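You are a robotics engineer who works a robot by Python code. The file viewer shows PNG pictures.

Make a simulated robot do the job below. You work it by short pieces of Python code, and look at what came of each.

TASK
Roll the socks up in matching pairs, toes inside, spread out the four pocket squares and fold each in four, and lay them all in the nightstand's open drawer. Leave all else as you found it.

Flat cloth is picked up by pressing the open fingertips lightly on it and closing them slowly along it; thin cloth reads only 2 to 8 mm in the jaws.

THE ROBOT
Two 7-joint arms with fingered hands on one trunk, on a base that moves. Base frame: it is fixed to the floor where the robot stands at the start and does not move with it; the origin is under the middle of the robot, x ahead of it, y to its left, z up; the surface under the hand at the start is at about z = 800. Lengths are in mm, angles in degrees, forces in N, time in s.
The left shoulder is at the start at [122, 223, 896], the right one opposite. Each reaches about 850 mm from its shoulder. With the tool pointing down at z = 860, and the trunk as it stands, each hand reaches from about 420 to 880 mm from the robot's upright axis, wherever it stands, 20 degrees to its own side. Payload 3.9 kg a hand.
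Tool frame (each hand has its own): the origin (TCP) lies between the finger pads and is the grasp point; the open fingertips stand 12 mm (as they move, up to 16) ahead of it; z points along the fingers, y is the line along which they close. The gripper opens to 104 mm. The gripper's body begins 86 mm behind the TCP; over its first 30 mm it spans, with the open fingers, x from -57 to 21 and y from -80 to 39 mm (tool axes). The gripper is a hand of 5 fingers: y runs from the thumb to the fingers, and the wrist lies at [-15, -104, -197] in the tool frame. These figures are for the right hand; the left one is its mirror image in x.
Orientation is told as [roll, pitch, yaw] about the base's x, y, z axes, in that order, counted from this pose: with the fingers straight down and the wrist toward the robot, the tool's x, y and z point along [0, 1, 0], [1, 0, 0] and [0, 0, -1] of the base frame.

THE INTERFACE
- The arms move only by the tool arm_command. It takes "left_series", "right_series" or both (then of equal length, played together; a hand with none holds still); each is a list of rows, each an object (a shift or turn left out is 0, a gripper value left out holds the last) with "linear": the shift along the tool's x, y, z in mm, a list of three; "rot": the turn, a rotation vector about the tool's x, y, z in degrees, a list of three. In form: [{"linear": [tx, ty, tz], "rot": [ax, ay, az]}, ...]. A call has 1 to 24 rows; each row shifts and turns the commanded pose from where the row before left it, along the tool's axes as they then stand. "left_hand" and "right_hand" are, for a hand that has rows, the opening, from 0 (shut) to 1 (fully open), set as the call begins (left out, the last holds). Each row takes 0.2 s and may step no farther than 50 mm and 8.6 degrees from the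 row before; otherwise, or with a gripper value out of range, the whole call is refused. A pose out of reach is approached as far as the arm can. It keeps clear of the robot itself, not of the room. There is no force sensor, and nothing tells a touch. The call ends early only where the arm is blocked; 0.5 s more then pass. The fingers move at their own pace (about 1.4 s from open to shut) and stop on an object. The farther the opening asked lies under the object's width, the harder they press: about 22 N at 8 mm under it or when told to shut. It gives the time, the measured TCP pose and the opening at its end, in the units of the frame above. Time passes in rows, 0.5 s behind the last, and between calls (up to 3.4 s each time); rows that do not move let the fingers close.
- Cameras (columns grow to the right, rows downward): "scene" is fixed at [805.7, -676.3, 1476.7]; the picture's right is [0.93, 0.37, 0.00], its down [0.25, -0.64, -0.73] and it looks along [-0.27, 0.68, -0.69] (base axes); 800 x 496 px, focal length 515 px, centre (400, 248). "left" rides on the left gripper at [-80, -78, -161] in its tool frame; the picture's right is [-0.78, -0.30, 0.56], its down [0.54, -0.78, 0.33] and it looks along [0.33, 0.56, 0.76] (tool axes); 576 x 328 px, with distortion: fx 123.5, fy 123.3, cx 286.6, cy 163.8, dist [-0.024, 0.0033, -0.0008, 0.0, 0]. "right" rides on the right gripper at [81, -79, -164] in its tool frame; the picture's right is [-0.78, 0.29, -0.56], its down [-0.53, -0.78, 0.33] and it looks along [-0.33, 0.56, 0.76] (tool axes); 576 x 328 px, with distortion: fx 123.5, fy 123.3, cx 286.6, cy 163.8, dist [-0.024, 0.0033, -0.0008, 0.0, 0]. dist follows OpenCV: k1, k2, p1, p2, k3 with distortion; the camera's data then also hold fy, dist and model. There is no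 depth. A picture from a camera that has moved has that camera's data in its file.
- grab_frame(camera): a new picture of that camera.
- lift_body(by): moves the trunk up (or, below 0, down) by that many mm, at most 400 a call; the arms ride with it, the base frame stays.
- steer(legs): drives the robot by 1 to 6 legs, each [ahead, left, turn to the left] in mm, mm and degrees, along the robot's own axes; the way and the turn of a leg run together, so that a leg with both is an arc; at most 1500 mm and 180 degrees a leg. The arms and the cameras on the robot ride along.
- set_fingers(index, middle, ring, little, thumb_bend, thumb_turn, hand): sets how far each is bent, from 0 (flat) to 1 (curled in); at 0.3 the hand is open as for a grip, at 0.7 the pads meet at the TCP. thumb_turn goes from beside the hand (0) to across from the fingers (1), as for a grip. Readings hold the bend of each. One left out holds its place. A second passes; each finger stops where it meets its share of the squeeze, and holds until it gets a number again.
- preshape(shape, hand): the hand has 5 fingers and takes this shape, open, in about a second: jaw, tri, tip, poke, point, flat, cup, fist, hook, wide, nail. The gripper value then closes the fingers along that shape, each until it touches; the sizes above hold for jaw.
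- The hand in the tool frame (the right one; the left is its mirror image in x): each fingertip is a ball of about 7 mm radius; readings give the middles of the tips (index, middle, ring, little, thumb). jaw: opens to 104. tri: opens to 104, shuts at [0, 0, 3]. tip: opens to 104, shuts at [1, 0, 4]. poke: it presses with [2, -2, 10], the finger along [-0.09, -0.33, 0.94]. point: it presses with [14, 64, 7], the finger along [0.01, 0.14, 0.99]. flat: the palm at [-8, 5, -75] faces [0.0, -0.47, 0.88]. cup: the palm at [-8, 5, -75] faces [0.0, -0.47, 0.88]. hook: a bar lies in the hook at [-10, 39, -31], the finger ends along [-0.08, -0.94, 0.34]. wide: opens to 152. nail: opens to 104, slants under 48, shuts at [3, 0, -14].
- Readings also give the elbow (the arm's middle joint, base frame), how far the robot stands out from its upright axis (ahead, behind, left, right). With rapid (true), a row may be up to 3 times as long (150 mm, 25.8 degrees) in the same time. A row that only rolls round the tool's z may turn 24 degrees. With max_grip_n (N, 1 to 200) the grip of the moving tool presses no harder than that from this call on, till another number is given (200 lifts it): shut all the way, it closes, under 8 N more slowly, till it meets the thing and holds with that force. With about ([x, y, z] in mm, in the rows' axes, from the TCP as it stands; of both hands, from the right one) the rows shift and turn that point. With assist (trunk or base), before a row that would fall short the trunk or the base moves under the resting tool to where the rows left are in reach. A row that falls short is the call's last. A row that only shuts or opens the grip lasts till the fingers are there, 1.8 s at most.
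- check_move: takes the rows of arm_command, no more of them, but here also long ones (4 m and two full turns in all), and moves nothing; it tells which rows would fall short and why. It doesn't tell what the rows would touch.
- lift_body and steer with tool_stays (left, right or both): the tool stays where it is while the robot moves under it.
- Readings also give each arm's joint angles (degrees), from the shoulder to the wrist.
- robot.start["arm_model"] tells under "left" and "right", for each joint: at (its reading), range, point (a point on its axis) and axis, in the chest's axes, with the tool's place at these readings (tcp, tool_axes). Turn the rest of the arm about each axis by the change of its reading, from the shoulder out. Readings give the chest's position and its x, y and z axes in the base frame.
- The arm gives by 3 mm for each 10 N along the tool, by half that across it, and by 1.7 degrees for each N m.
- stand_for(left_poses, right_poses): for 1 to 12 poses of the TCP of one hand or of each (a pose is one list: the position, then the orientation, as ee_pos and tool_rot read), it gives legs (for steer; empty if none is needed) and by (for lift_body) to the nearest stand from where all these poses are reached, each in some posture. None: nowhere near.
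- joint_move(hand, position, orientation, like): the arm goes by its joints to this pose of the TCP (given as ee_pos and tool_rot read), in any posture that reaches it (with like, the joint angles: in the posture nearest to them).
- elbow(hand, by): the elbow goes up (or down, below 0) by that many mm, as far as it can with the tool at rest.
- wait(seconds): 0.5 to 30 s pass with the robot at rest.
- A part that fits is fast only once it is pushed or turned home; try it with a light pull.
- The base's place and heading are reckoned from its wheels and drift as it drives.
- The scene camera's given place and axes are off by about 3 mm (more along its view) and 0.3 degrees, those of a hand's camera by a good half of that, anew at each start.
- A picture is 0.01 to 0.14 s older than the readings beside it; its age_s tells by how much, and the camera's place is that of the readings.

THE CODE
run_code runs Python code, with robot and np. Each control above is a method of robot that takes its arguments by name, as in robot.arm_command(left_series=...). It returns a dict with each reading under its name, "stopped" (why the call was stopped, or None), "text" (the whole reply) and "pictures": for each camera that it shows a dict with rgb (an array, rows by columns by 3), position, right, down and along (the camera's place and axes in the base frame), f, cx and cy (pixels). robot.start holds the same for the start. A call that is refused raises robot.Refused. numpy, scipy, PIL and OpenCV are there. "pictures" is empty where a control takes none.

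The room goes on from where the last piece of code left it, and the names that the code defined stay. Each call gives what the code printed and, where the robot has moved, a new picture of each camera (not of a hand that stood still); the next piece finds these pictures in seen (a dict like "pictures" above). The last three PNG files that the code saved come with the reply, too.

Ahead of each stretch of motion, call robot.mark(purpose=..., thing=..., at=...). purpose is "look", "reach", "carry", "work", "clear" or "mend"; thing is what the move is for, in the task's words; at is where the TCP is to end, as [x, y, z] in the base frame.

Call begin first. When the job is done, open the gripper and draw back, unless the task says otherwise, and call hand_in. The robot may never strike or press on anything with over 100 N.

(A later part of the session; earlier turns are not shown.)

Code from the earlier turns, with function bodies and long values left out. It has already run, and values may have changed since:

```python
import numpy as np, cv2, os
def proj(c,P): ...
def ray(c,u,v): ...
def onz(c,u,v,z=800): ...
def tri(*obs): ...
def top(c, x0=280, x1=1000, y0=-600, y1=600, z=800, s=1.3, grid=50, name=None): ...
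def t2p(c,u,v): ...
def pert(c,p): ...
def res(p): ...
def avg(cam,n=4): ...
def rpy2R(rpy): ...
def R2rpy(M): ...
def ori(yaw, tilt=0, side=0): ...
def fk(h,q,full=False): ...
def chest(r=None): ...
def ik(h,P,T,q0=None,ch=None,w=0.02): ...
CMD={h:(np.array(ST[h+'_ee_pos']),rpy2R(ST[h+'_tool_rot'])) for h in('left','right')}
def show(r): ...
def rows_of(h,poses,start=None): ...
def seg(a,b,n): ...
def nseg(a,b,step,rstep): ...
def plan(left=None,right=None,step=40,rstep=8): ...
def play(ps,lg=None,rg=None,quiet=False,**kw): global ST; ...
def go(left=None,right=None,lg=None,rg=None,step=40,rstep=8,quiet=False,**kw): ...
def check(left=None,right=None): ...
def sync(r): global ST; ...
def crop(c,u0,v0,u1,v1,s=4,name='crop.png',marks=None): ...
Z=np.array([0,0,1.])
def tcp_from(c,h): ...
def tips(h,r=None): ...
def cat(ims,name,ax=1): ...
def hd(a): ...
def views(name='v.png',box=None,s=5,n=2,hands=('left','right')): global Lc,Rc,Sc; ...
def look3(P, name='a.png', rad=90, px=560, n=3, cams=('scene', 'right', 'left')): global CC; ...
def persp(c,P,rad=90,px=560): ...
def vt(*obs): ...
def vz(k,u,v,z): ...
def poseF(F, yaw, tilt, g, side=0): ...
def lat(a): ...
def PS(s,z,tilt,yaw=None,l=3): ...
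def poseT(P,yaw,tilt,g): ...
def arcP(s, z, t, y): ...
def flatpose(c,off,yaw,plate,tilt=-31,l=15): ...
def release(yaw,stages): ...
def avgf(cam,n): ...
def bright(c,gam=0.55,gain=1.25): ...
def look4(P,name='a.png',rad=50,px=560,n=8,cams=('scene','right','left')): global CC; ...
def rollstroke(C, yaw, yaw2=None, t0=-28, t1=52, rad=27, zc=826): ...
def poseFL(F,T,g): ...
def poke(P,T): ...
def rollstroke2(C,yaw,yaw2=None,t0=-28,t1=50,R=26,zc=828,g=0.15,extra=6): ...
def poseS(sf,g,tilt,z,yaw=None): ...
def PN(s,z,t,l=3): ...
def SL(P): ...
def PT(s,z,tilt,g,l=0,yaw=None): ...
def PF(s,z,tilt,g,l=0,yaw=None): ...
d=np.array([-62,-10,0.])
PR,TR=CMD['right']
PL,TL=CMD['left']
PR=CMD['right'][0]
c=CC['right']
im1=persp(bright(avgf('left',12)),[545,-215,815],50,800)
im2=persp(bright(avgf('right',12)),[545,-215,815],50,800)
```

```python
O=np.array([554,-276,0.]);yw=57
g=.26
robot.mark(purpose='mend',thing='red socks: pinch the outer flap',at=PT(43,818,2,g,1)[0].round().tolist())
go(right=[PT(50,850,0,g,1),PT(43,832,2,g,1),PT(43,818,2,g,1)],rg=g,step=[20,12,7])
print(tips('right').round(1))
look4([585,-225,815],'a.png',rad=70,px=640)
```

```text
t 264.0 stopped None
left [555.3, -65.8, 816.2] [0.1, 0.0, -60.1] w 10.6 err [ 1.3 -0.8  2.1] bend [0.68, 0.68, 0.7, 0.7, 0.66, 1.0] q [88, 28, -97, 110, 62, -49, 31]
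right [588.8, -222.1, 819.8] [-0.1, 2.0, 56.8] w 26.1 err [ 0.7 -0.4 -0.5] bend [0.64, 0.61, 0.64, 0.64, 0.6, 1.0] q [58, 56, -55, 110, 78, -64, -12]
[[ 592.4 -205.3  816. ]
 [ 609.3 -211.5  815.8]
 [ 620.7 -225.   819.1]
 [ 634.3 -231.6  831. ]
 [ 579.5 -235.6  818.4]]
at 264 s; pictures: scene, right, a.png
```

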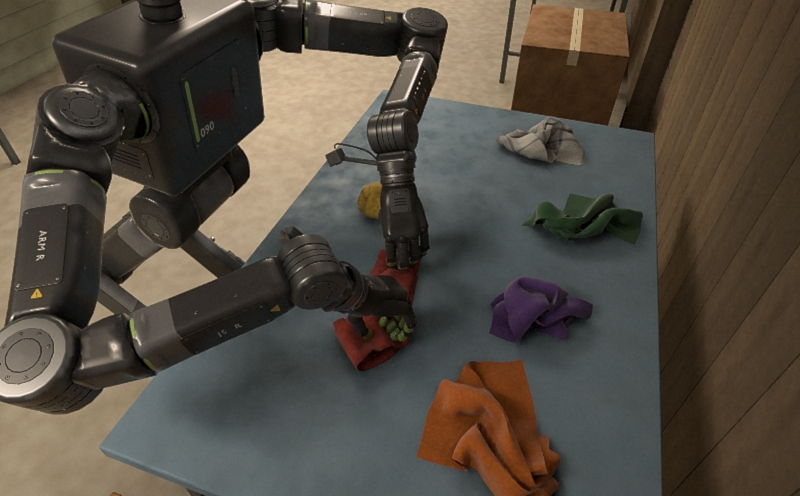

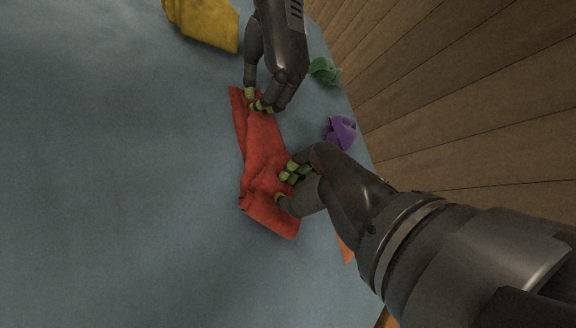

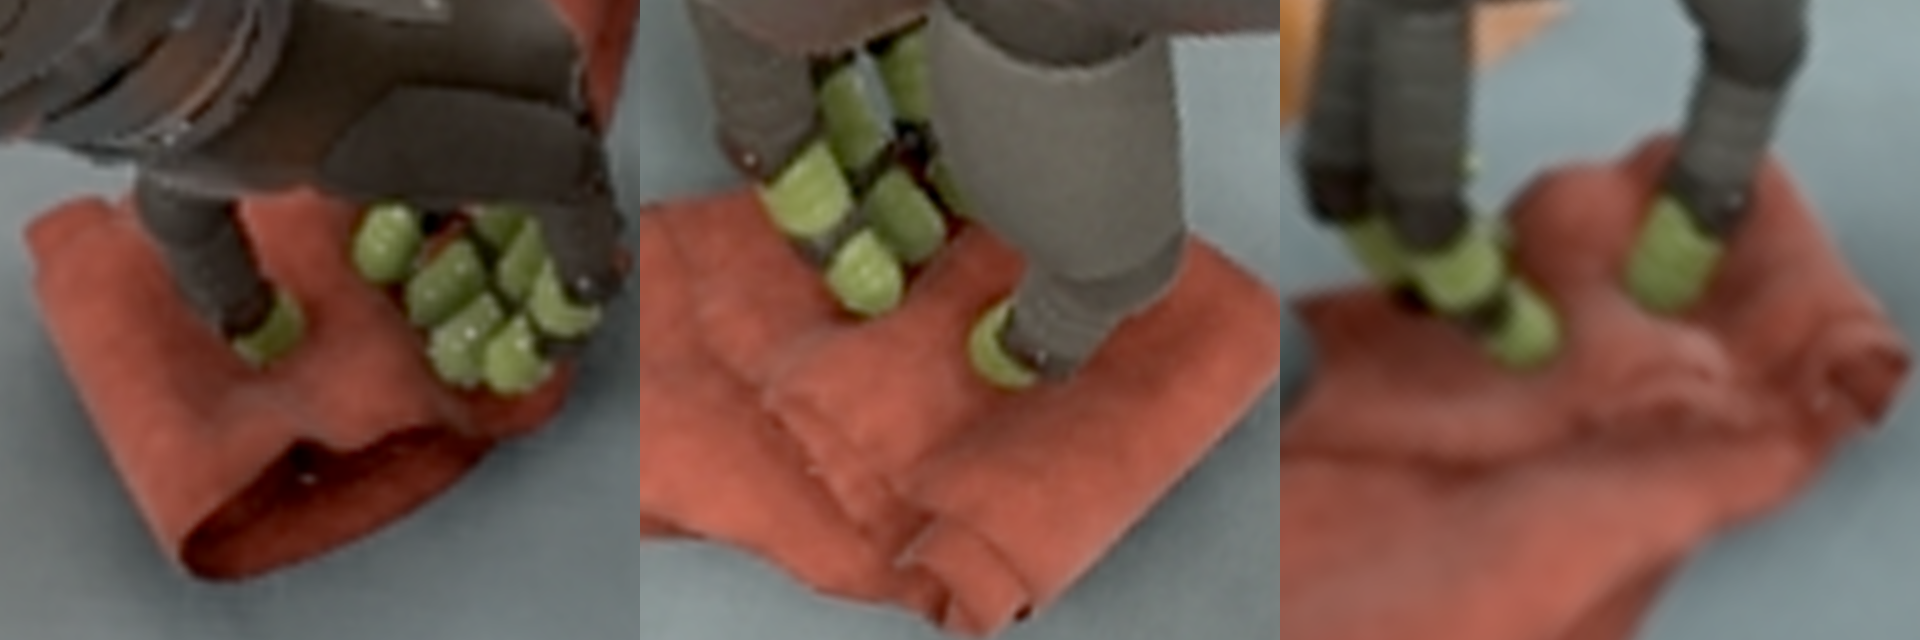

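```python
play(dict(right=[PT(s,z,t,gg,1) for s,z,t,gg in [(43,816.5,2,.2),(44,816.5,2,.1),(45,816.5,2,.03),(45,817,2,.03)]]),rg=0,max_grip_n=7)
robot.mark(purpose='mend',thing='red socks: draw the outer fold back',at=[545,-282,850])
go(right=[(np.array([578,-236,842.]),ori(55,0)),(np.array([545,-280,850.]),ori(49,-3))],step=20)
look4([570,-245,820],'a.png',rad=90,px=640)
```

```text
t 265.4 stopped None
left [555.3, -65.7, 816.2] [0.1, 0.0, -60.1] w 10.6 err [ 1.3 -0.7  2.1] bend [0.68, 0.68, 0.7, 0.7, 0.66, 1.0] q [88, 28, -97, 110, 62, -49, 31]
right [583.6, -230.1, 819.2] [0.0, 2.0, 56.8] w 15.5 err [ 0.9 -0.1 -0.5] bend [0.68, 0.66, 0.68, 0.68, 0.64, 1.0] q [57, 57, -55, 111, 78, -63, -12]
t 267.0 stopped None
left [555.2, -66.0, 816.2] [0.2, 0.0, -60.1] w 10.6 err [ 1.2 -1.   2.1] bend [0.69, 0.68, 0.7, 0.7, 0.66, 1.0] q [88, 28, -97, 110, 62, -49, 31]
right [545.0, -281.0, 848.6] [0.0, -3.0, 49.0] w 8.2 err [ 0.  -1.  -1.4] bend [0.69, 0.69, 0.71, 0.71, 0.67, 1.0] q [50, 74, -49, 121, 83, -53, -8]
at 267 s; pictures: scene, right, a.png
```

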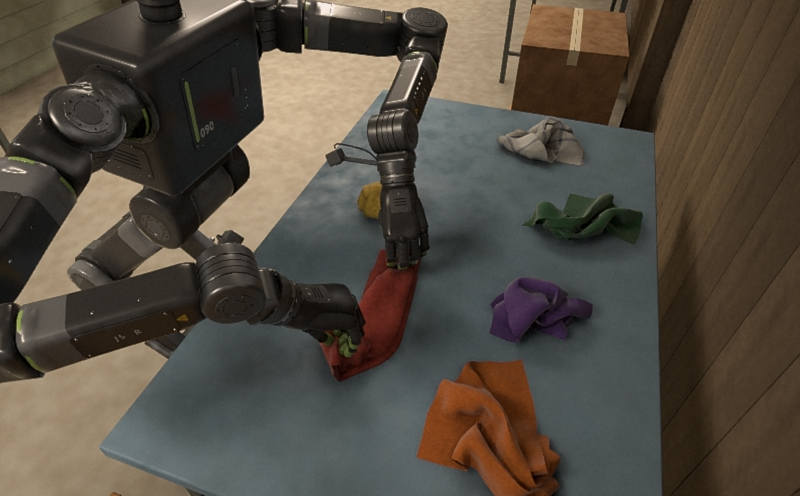

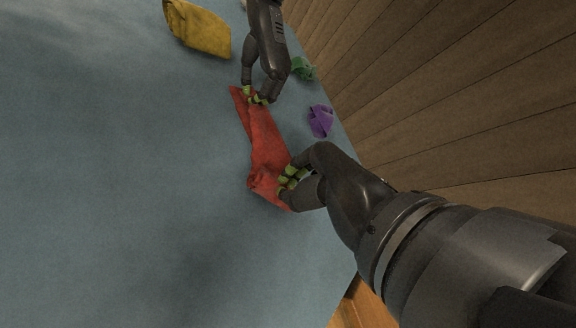

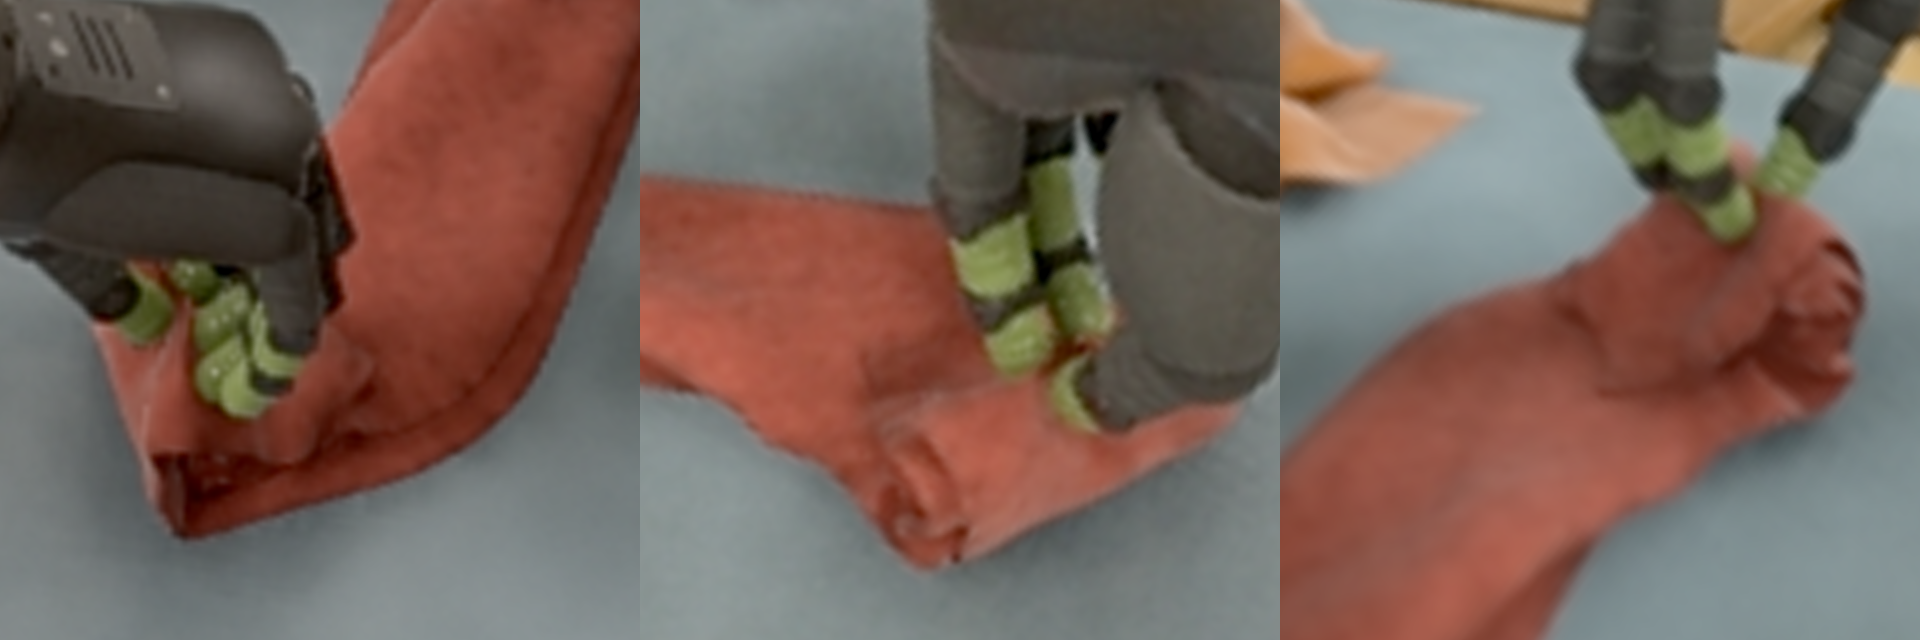

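```python
robot.mark(purpose='mend',thing='red socks: draw the fold back',at=[500,-330,830])
go(right=[(np.array([520,-308,844.]),ori(47,-5)),(np.array([500,-330,832.]),ori(46,-8))],step=15)
look4([535,-290,815],'a.png',rad=90,px=640)
```

```text
t 268.8 stopped None
left [554.7, -66.1, 816.3] [0.2, 0.0, -60.1] w 10.6 err [ 0.7 -1.1  2.2] bend [0.69, 0.68, 0.7, 0.7, 0.66, 1.0] q [88, 28, -97, 110, 62, -49, 31]
right [499.8, -330.7, 830.6] [0.1, -8.0, 46.1] w 1.7 err [-0.2 -0.7 -1.4] bend [0.69, 0.7, 0.71, 0.71, 0.69, 1.0] q [39, 93, -52, 125, 97, -29, -23]
at 269 s; pictures: scene, right, a.png
```

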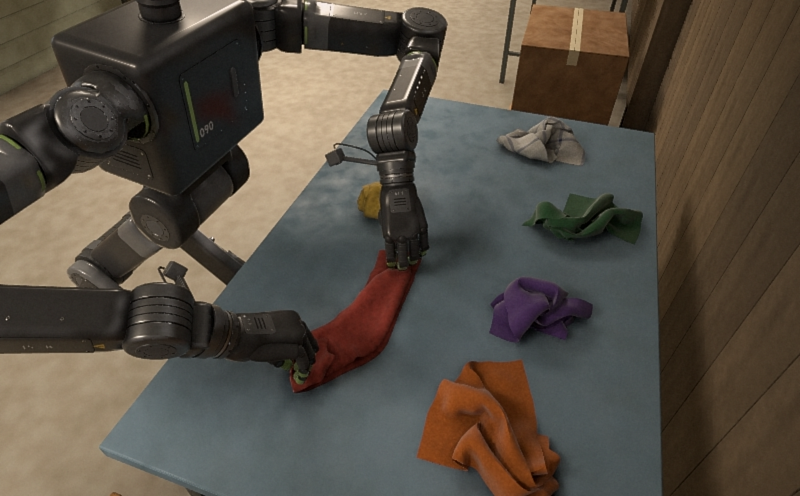

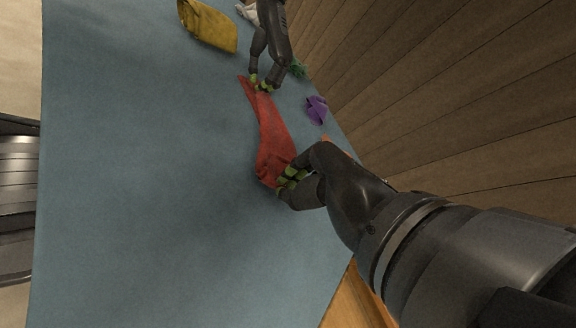

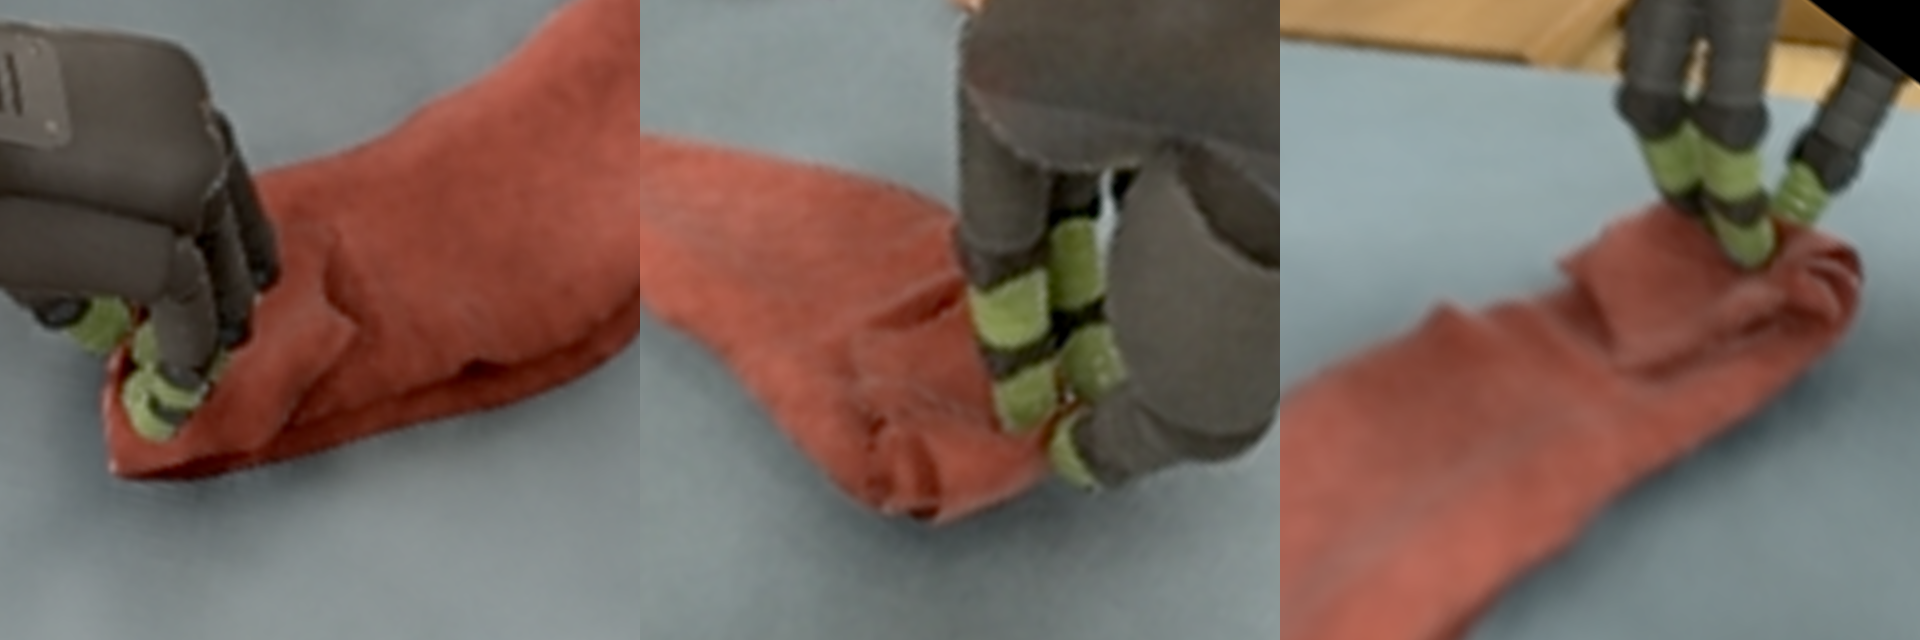

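```python
cat([top(CC['right'],440,680,-380,-20,z=807,s=2.6,grid=25),top(CC['scene'],440,680,-380,-20,z=807,s=2.6,grid=25)],'t.png')
for n,obs in dict(hornO=(('scene',355,328),('left',1562,263)),hornI=(('scene',335,232),('left',1618,362)),
  foldI=(('right',925,522),('left',1860,290))).items():
    p,e=vt(*obs);print(n,p,e)
print(tips('right').round(1))
```

```text
hornO [ 549.  -294.7  828.2] [0.9, 0.9]
hornI [ 521.9 -264.9  819.3] [0.6, 0.6]
foldI [ 465.  -307.5  827.2] [1.9, 1.9]
[[ 501.8 -320.2  827.9]
 [ 512.6 -333.5  828. ]
 [ 520.9 -348.7  829.7]
 [ 531.3 -359.4  842.5]
 [ 494.1 -336.7  827.7]]
at 269 s; pictures: t.png
```

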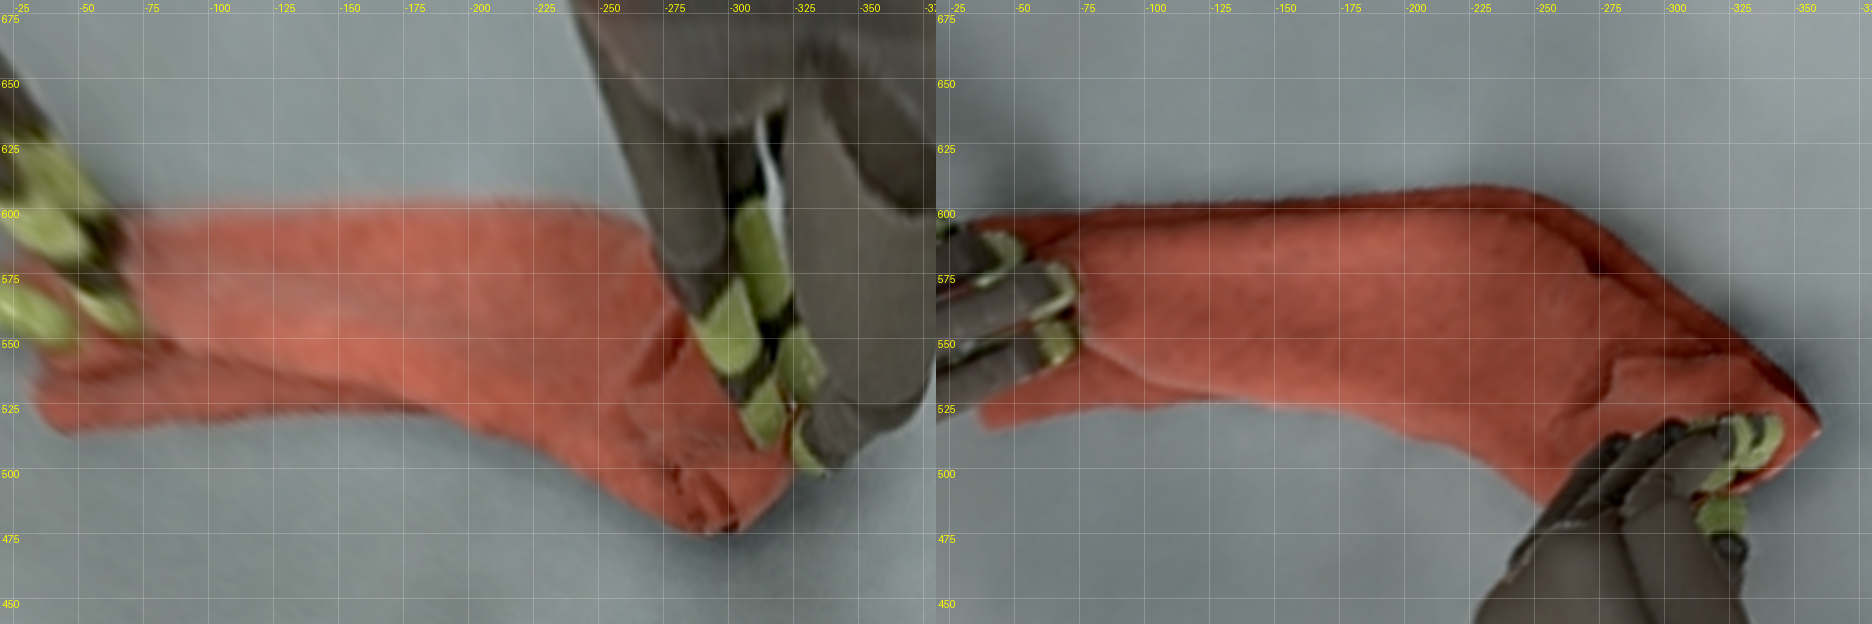

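```python
O=np.array([500,-330,0.]);yw=52
robot.mark(purpose='work',thing='red socks: turn the toes under',at=PS(114,832,34,62,10)[0].round().tolist())
go(right=[PS(9,853,-7,47,0),PS(28,872,-2,49,0),PS(55,881,6,52,2),PS(80,875,14,55,5)],step=25)
look4([545,-265,840],'a.png',rad=80,px=640)
```

```text
t 270.7 stopped None
left [554.9, -66.1, 816.3] [0.1, 0.0, -60.1] w 10.6 err [ 0.9 -1.1  2.2] bend [0.69, 0.68, 0.7, 0.7, 0.66, 1.0] q [88, 28, -97, 110, 62, -50, 31]
right [546.0, -264.2, 874.0] [0.0, 14.2, 55.0] w 1.7 err [ 0.7 -0.3 -1. ] bend [0.69, 0.71, 0.71, 0.71, 0.69, 1.0] q [62, 58, -50, 116, 81, -84, -5]
at 271 s; pictures: scene, right, a.png
```

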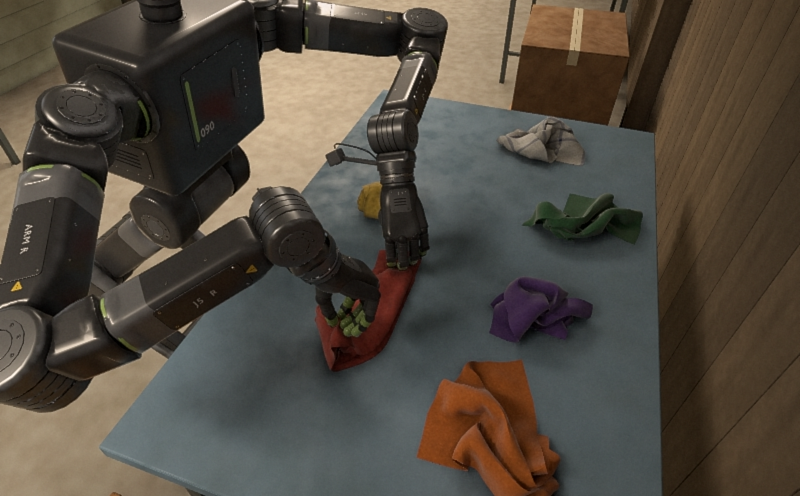

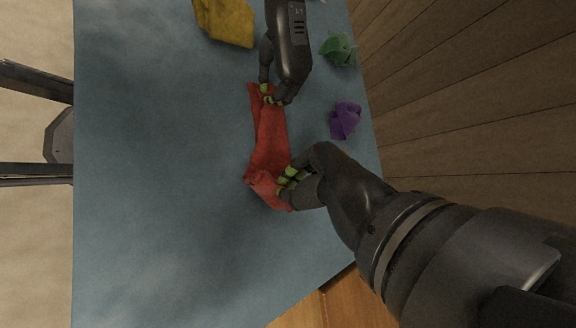

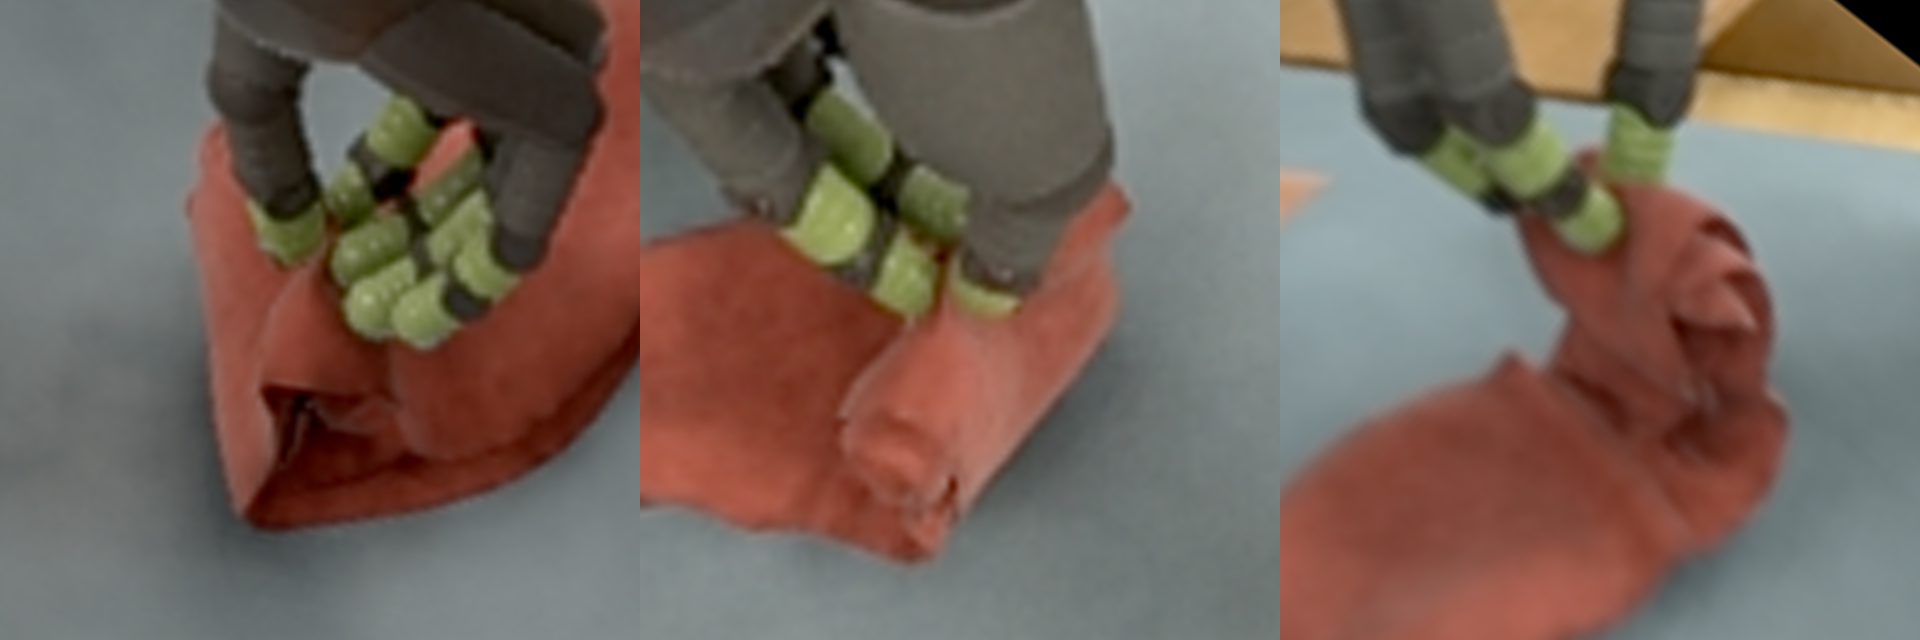

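```python
go(right=[PS(103,862,22,58,7),PS(118,846,29,61,9),PS(122,831,33,62,10)],step=20)
print(tips('right').round(1))
look4([555,-250,820],'a.png',rad=70,px=640)
```

```text
t 272.1 stopped None
left [555.0, -65.9, 816.3] [0.0, -0.1, -60.1] w 10.6 err [ 1.  -0.9  2.2] bend [0.69, 0.68, 0.7, 0.7, 0.66, 1.0] q [88, 28, -96, 110, 62, -50, 31]
right [568.2, -227.7, 830.0] [-0.3, 33.0, 61.9] w 1.0 err [ 1.  0. -1.] bend [0.69, 0.71, 0.71, 0.71, 0.69, 1.0] q [70, 40, -62, 102, 72, -99, -7]
[[ 565.5 -220.6  822.1]
 [ 579.7 -229.9  823.6]
 [ 593.  -240.1  828.4]
 [ 609.9 -239.9  838.5]
 [ 564.5 -234.9  833.3]]
at 272 s; pictures: scene, right, a.png
```

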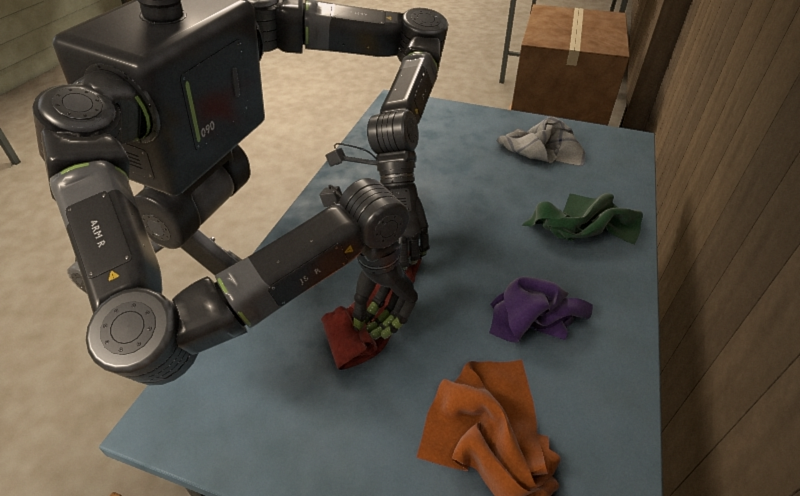

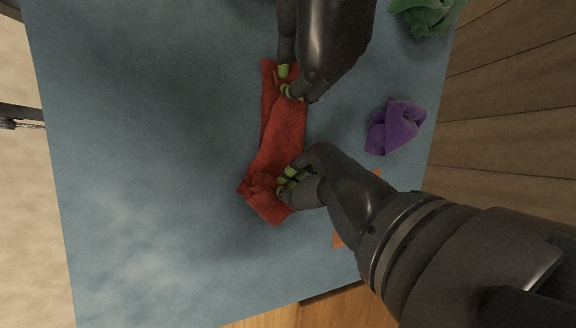

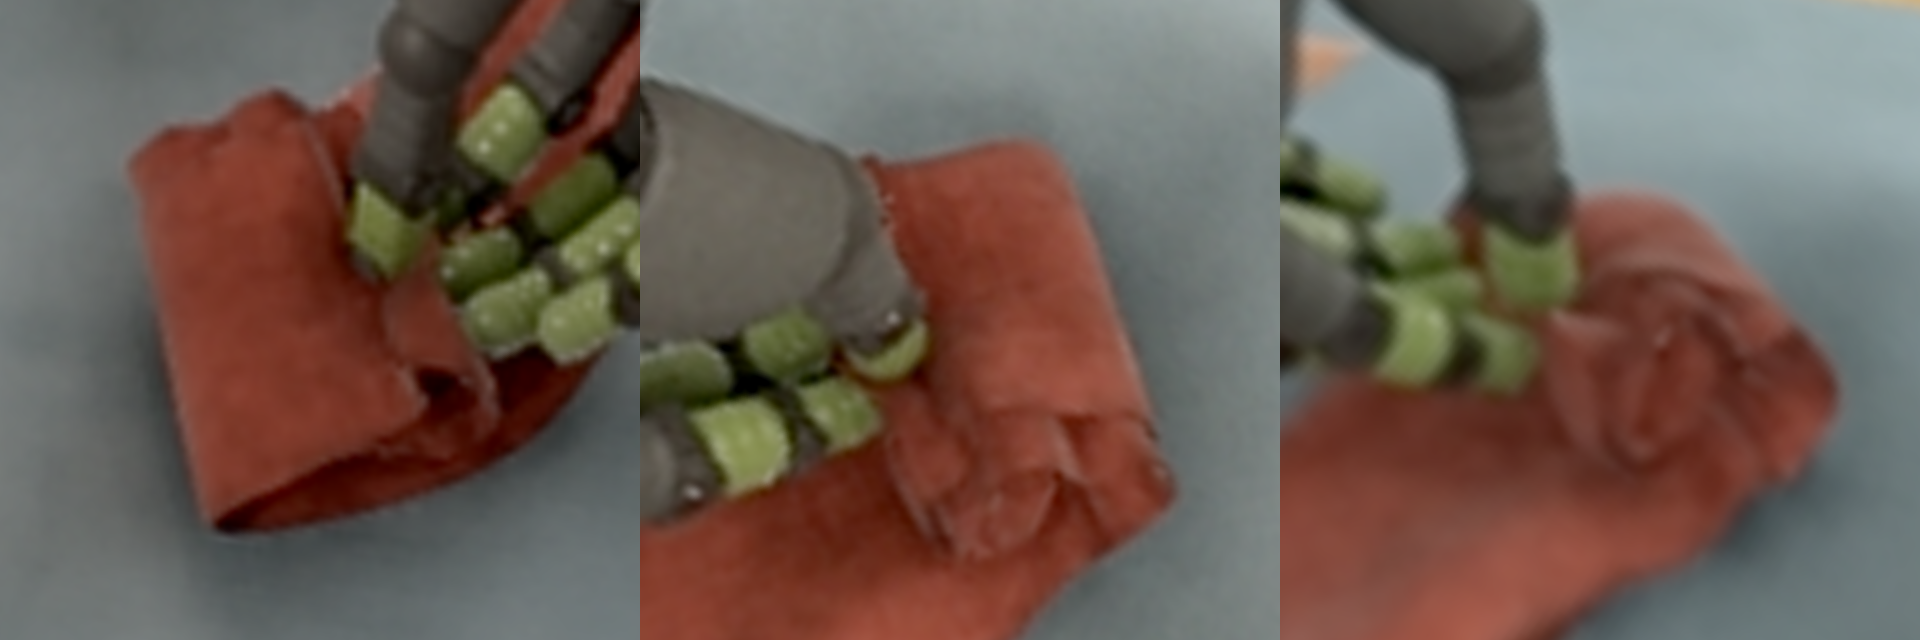

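```python
robot.mark(purpose='clear',thing='red socks: let go of the roll',at=[580,-205,868])
release(62,[(.15,[(0,834,27,.15),(0,835,20,.15),(0,835,14,.15)]),(.55,[(0,835,8,.36),(1,836,2,.55),(2,846,-1,.55),(2,864,-3,.55)])])
look4([555,-250,820],'a.png',rad=75,px=640)
```

```text
t 274.6 stopped None
left [555.0, -66.1, 816.2] [0.1, 0.0, -60.1] w 10.6 err [ 1.  -1.1  2.1] bend [0.69, 0.68, 0.7, 0.7, 0.66, 1.0] q [88, 28, -97, 110, 62, -49, 31]
right [582.9, -201.9, 867.8] [0.0, -3.3, 62.0] w 55.8 err [ 0.6 -0.4 -1.1] bend [0.48, 0.48, 0.48, 0.48, 0.49, 1.0] q [56, 54, -47, 112, 83, -67, -16]
[[ 593.9 -167.7  866. ]
 [ 609.8 -175.6  865.3]
 [ 624.1 -183.4  869.7]
 [ 638.5 -188.9  882.3]
 [ 565.4 -234.1  862.2]]
at 275 s; pictures: scene, right, a.png
```

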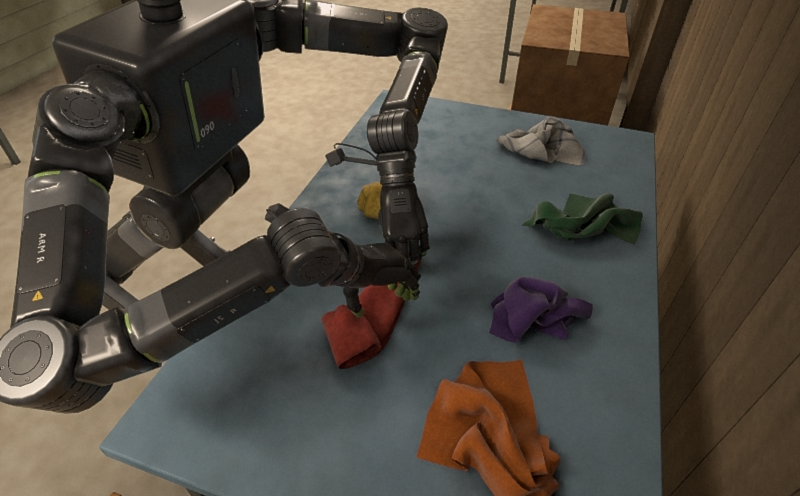

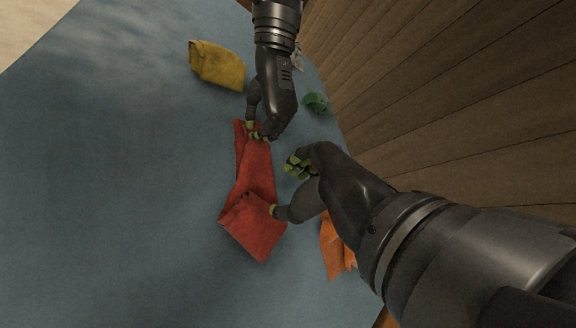

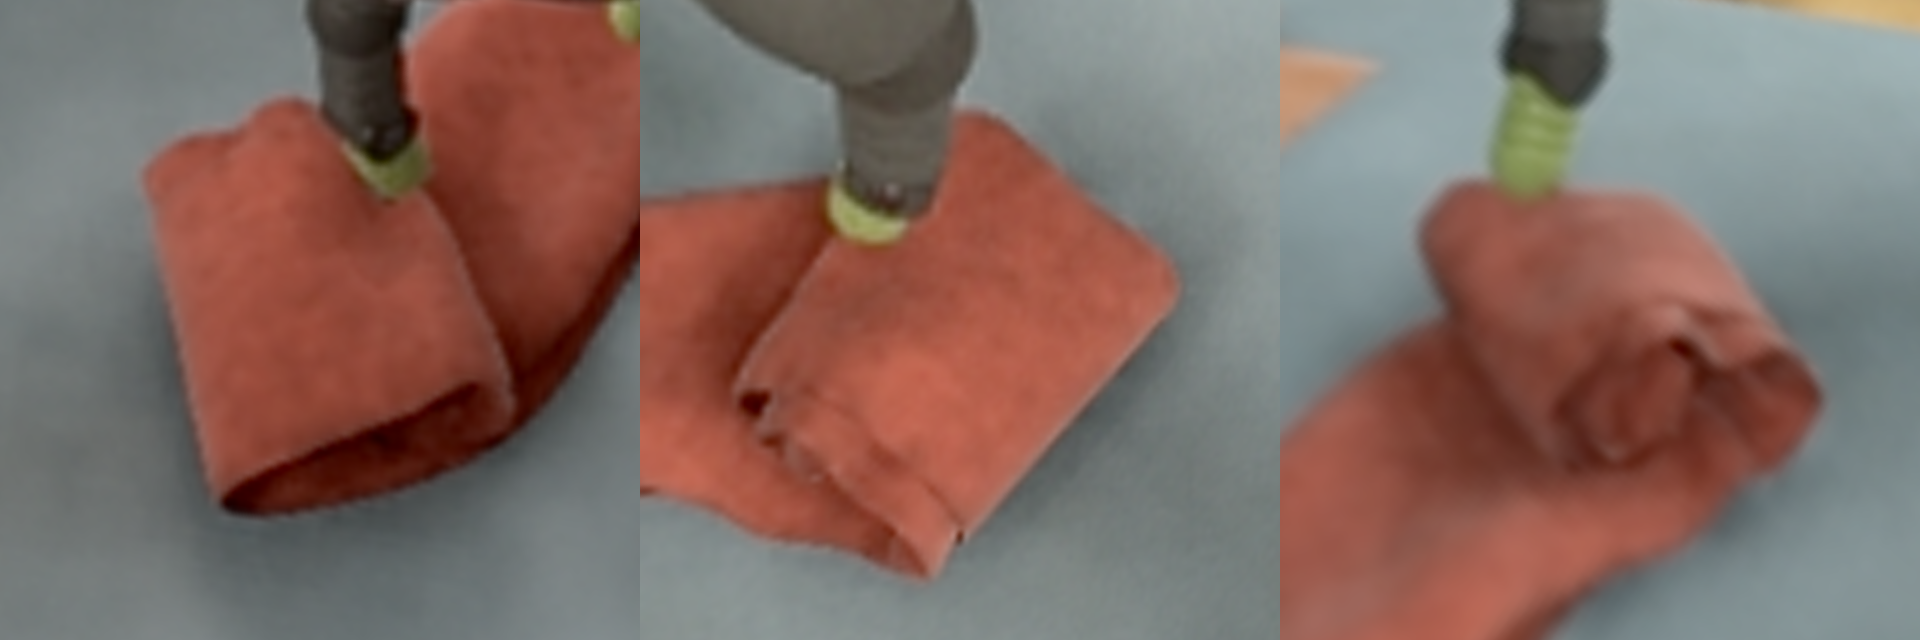

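```python
pts={}
for n,obs in dict(rearO=(('scene',222,505),('right',1178,285)),rearI=(('right',932,580),('left',1822,400)),rearI2=(('scene',145,178),('right',932,580)),
  frontO=(('scene',510,395),('right',975,115),('left',1425,215)),frontI=(('right',735,392),('left',1555,455)),topI=(('scene',275,100),('left',1675,315))).items():
    p,e=vt(*obs);pts[n]=p;print(n,p,e)
cat([top(CC['right'],460,660,-340,-20,z=822,s=2.8,grid=25),top(CC['scene'],460,660,-340,-20,z=822,s=2.8,grid=25)],'t.png')
```

```text
rearO [ 560.8 -303.8  815.5] [0.1, 0.1]
rearI [ 496.7 -238.1  824.5] [0.7, 0.7]
rearI2 [ 497.2 -237.3  822.8] [1.3, 1.3]
frontO [ 606.3 -256.5  831.7] [2.5, 3.2, 0.8]
frontI [ 539.9 -198.5  823.8] [1.2, 1.2]
topI [ 523.5 -218.7  849.1] [0.6, 0.6]
at 275 s; pictures: t.png
```

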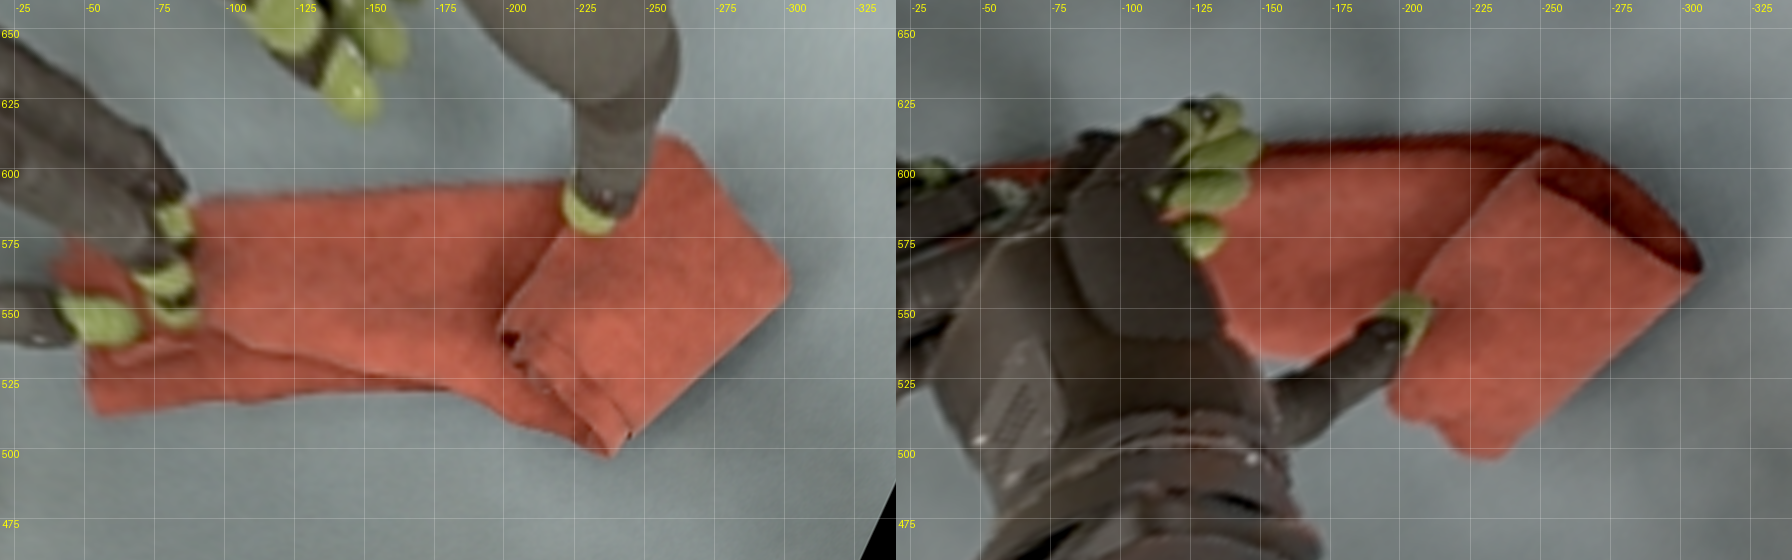

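```python
O=np.array([529,-271,0.]);yw=47
g=.34
robot.mark(purpose='reach',thing='red socks: rear of the roll',at=PT(-10,810,-12,g,3)[0].round().tolist())
go(right=[PT(15,868,-8,g,3),PT(-11,846,-12,g,3),PT(-11,822,-12,g,3),PT(-10,810.5,-12,g,3)],rg=g,step=[30,25,14,7])
print(tips('right').round(1))
play(dict(right=[PT(s,z,t,gg,3) for s,z,t,gg in [(-5,810.5,-13,.24),(2,811,-15,.12),(5,812,-16,.06),(5,813,-16,.06)]]),rg=0,max_grip_n=9)
look4([545,-255,820],'a.png',rad=70,px=640)
```

```text
t 276.7 stopped None
left [554.7, -66.0, 816.3] [0.2, 0.0, -60.1] w 10.6 err [ 0.7 -1.   2.2] bend [0.69, 0.68, 0.7, 0.7, 0.66, 1.0] q [88, 28, -97, 110, 62, -49, 31]
right [536.6, -259.4, 819.5] [-0.3, -12.2, 47.2] w 35.3 err [ 0.2 -0.7  0.8] bend [0.57, 0.57, 0.56, 0.56, 0.57, 1.0] q [33, 76, -43, 125, 75, -36, -6]
[[ 548.9 -237.8  821.1]
 [ 561.5 -248.4  820.7]
 [ 573.1 -260.6  824.6]
 [ 584.5 -271.2  838.1]
 [ 519.9 -277.7  811.6]]
t 278.0 stopped None
left [554.7, -66.0, 816.3] [0.1, 0.0, -60.1] w 10.6 err [ 0.7 -1.   2.2] bend [0.69, 0.68, 0.7, 0.7, 0.66, 1.0] q [88, 28, -97, 110, 62, -49, 31]
right [538.1, -258.1, 820.7] [-0.1, -16.5, 47.2] w 5.0 err [1.5 0.3 1.9] bend [0.65, 0.65, 0.7, 0.7, 0.67, 1.0] q [31, 78, -43, 124, 78, -29, -9]
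at 279 s; pictures: scene, right, a.png
```

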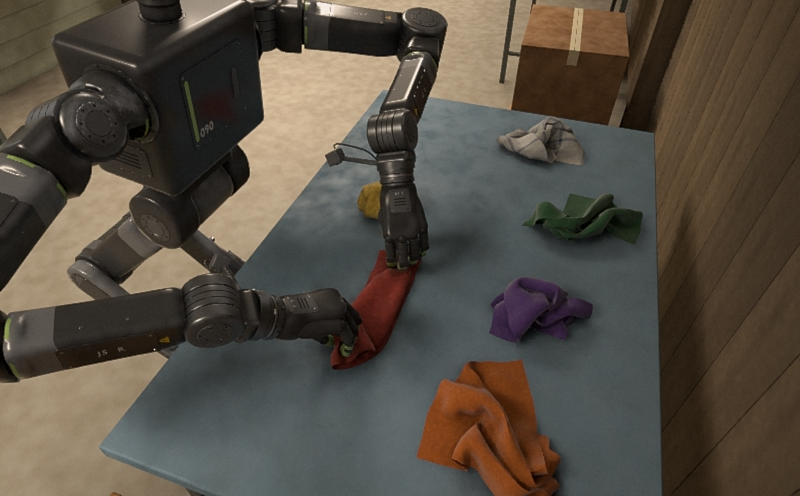

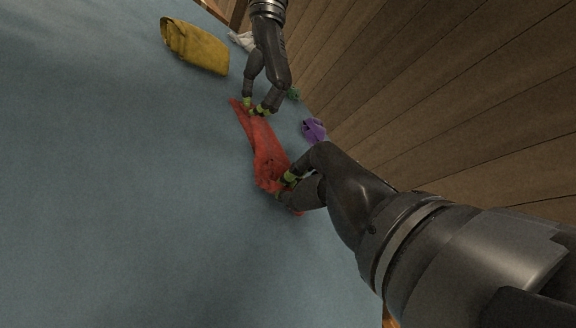

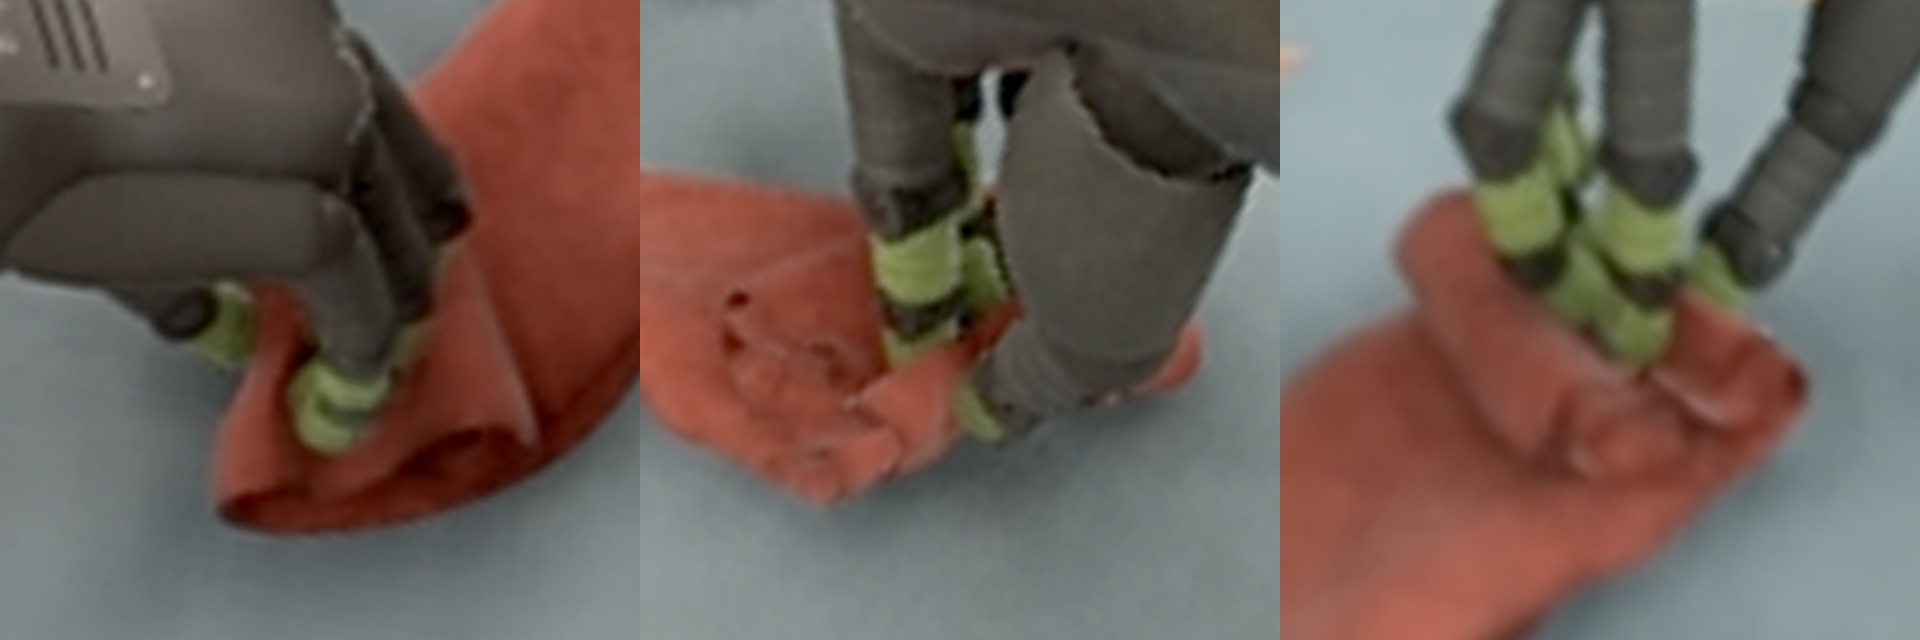

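```python
A=lambda *p: np.array(p,float)
robot.mark(purpose='work',thing='red socks: turn the roll over round the heel',at=[574,-160,842])
go(right=[(A(541,-254,843),ori(49,-10)),(A(548,-241,865),ori(55,-2)),(A(557,-220,876),ori(63,8)),(A(565,-196,873),ori(72,18))],
   left=[(A(555,-64,840),ori(-60)),(A(540,-30,885),ori(-58)),(A(505,25,915),ori(-55)),(A(470,80,930),ori(-52))],step=40)
look4([565,-205,835],'a.png',rad=80,px=640)
```

```text
t 280.8 stopped None
left [469.6, 80.2, 928.9] [0.0, 0.1, -52.1] w 13.5 err [-0.4  0.2 -1.1] bend [0.66, 0.66, 0.65, 0.65, 0.65, 1.0] q [101, 60, -88, 140, 77, -60, 33]
right [565.8, -195.9, 872.7] [0.0, 17.7, 72.1] w 0.0 err [ 0.8  0.1 -0.3] bend [0.68, 0.7, 0.71, 0.72, 0.7, 1.0] q [69, 43, -55, 108, 80, -92, -15]
at 281 s; pictures: scene, right, left, a.png
```

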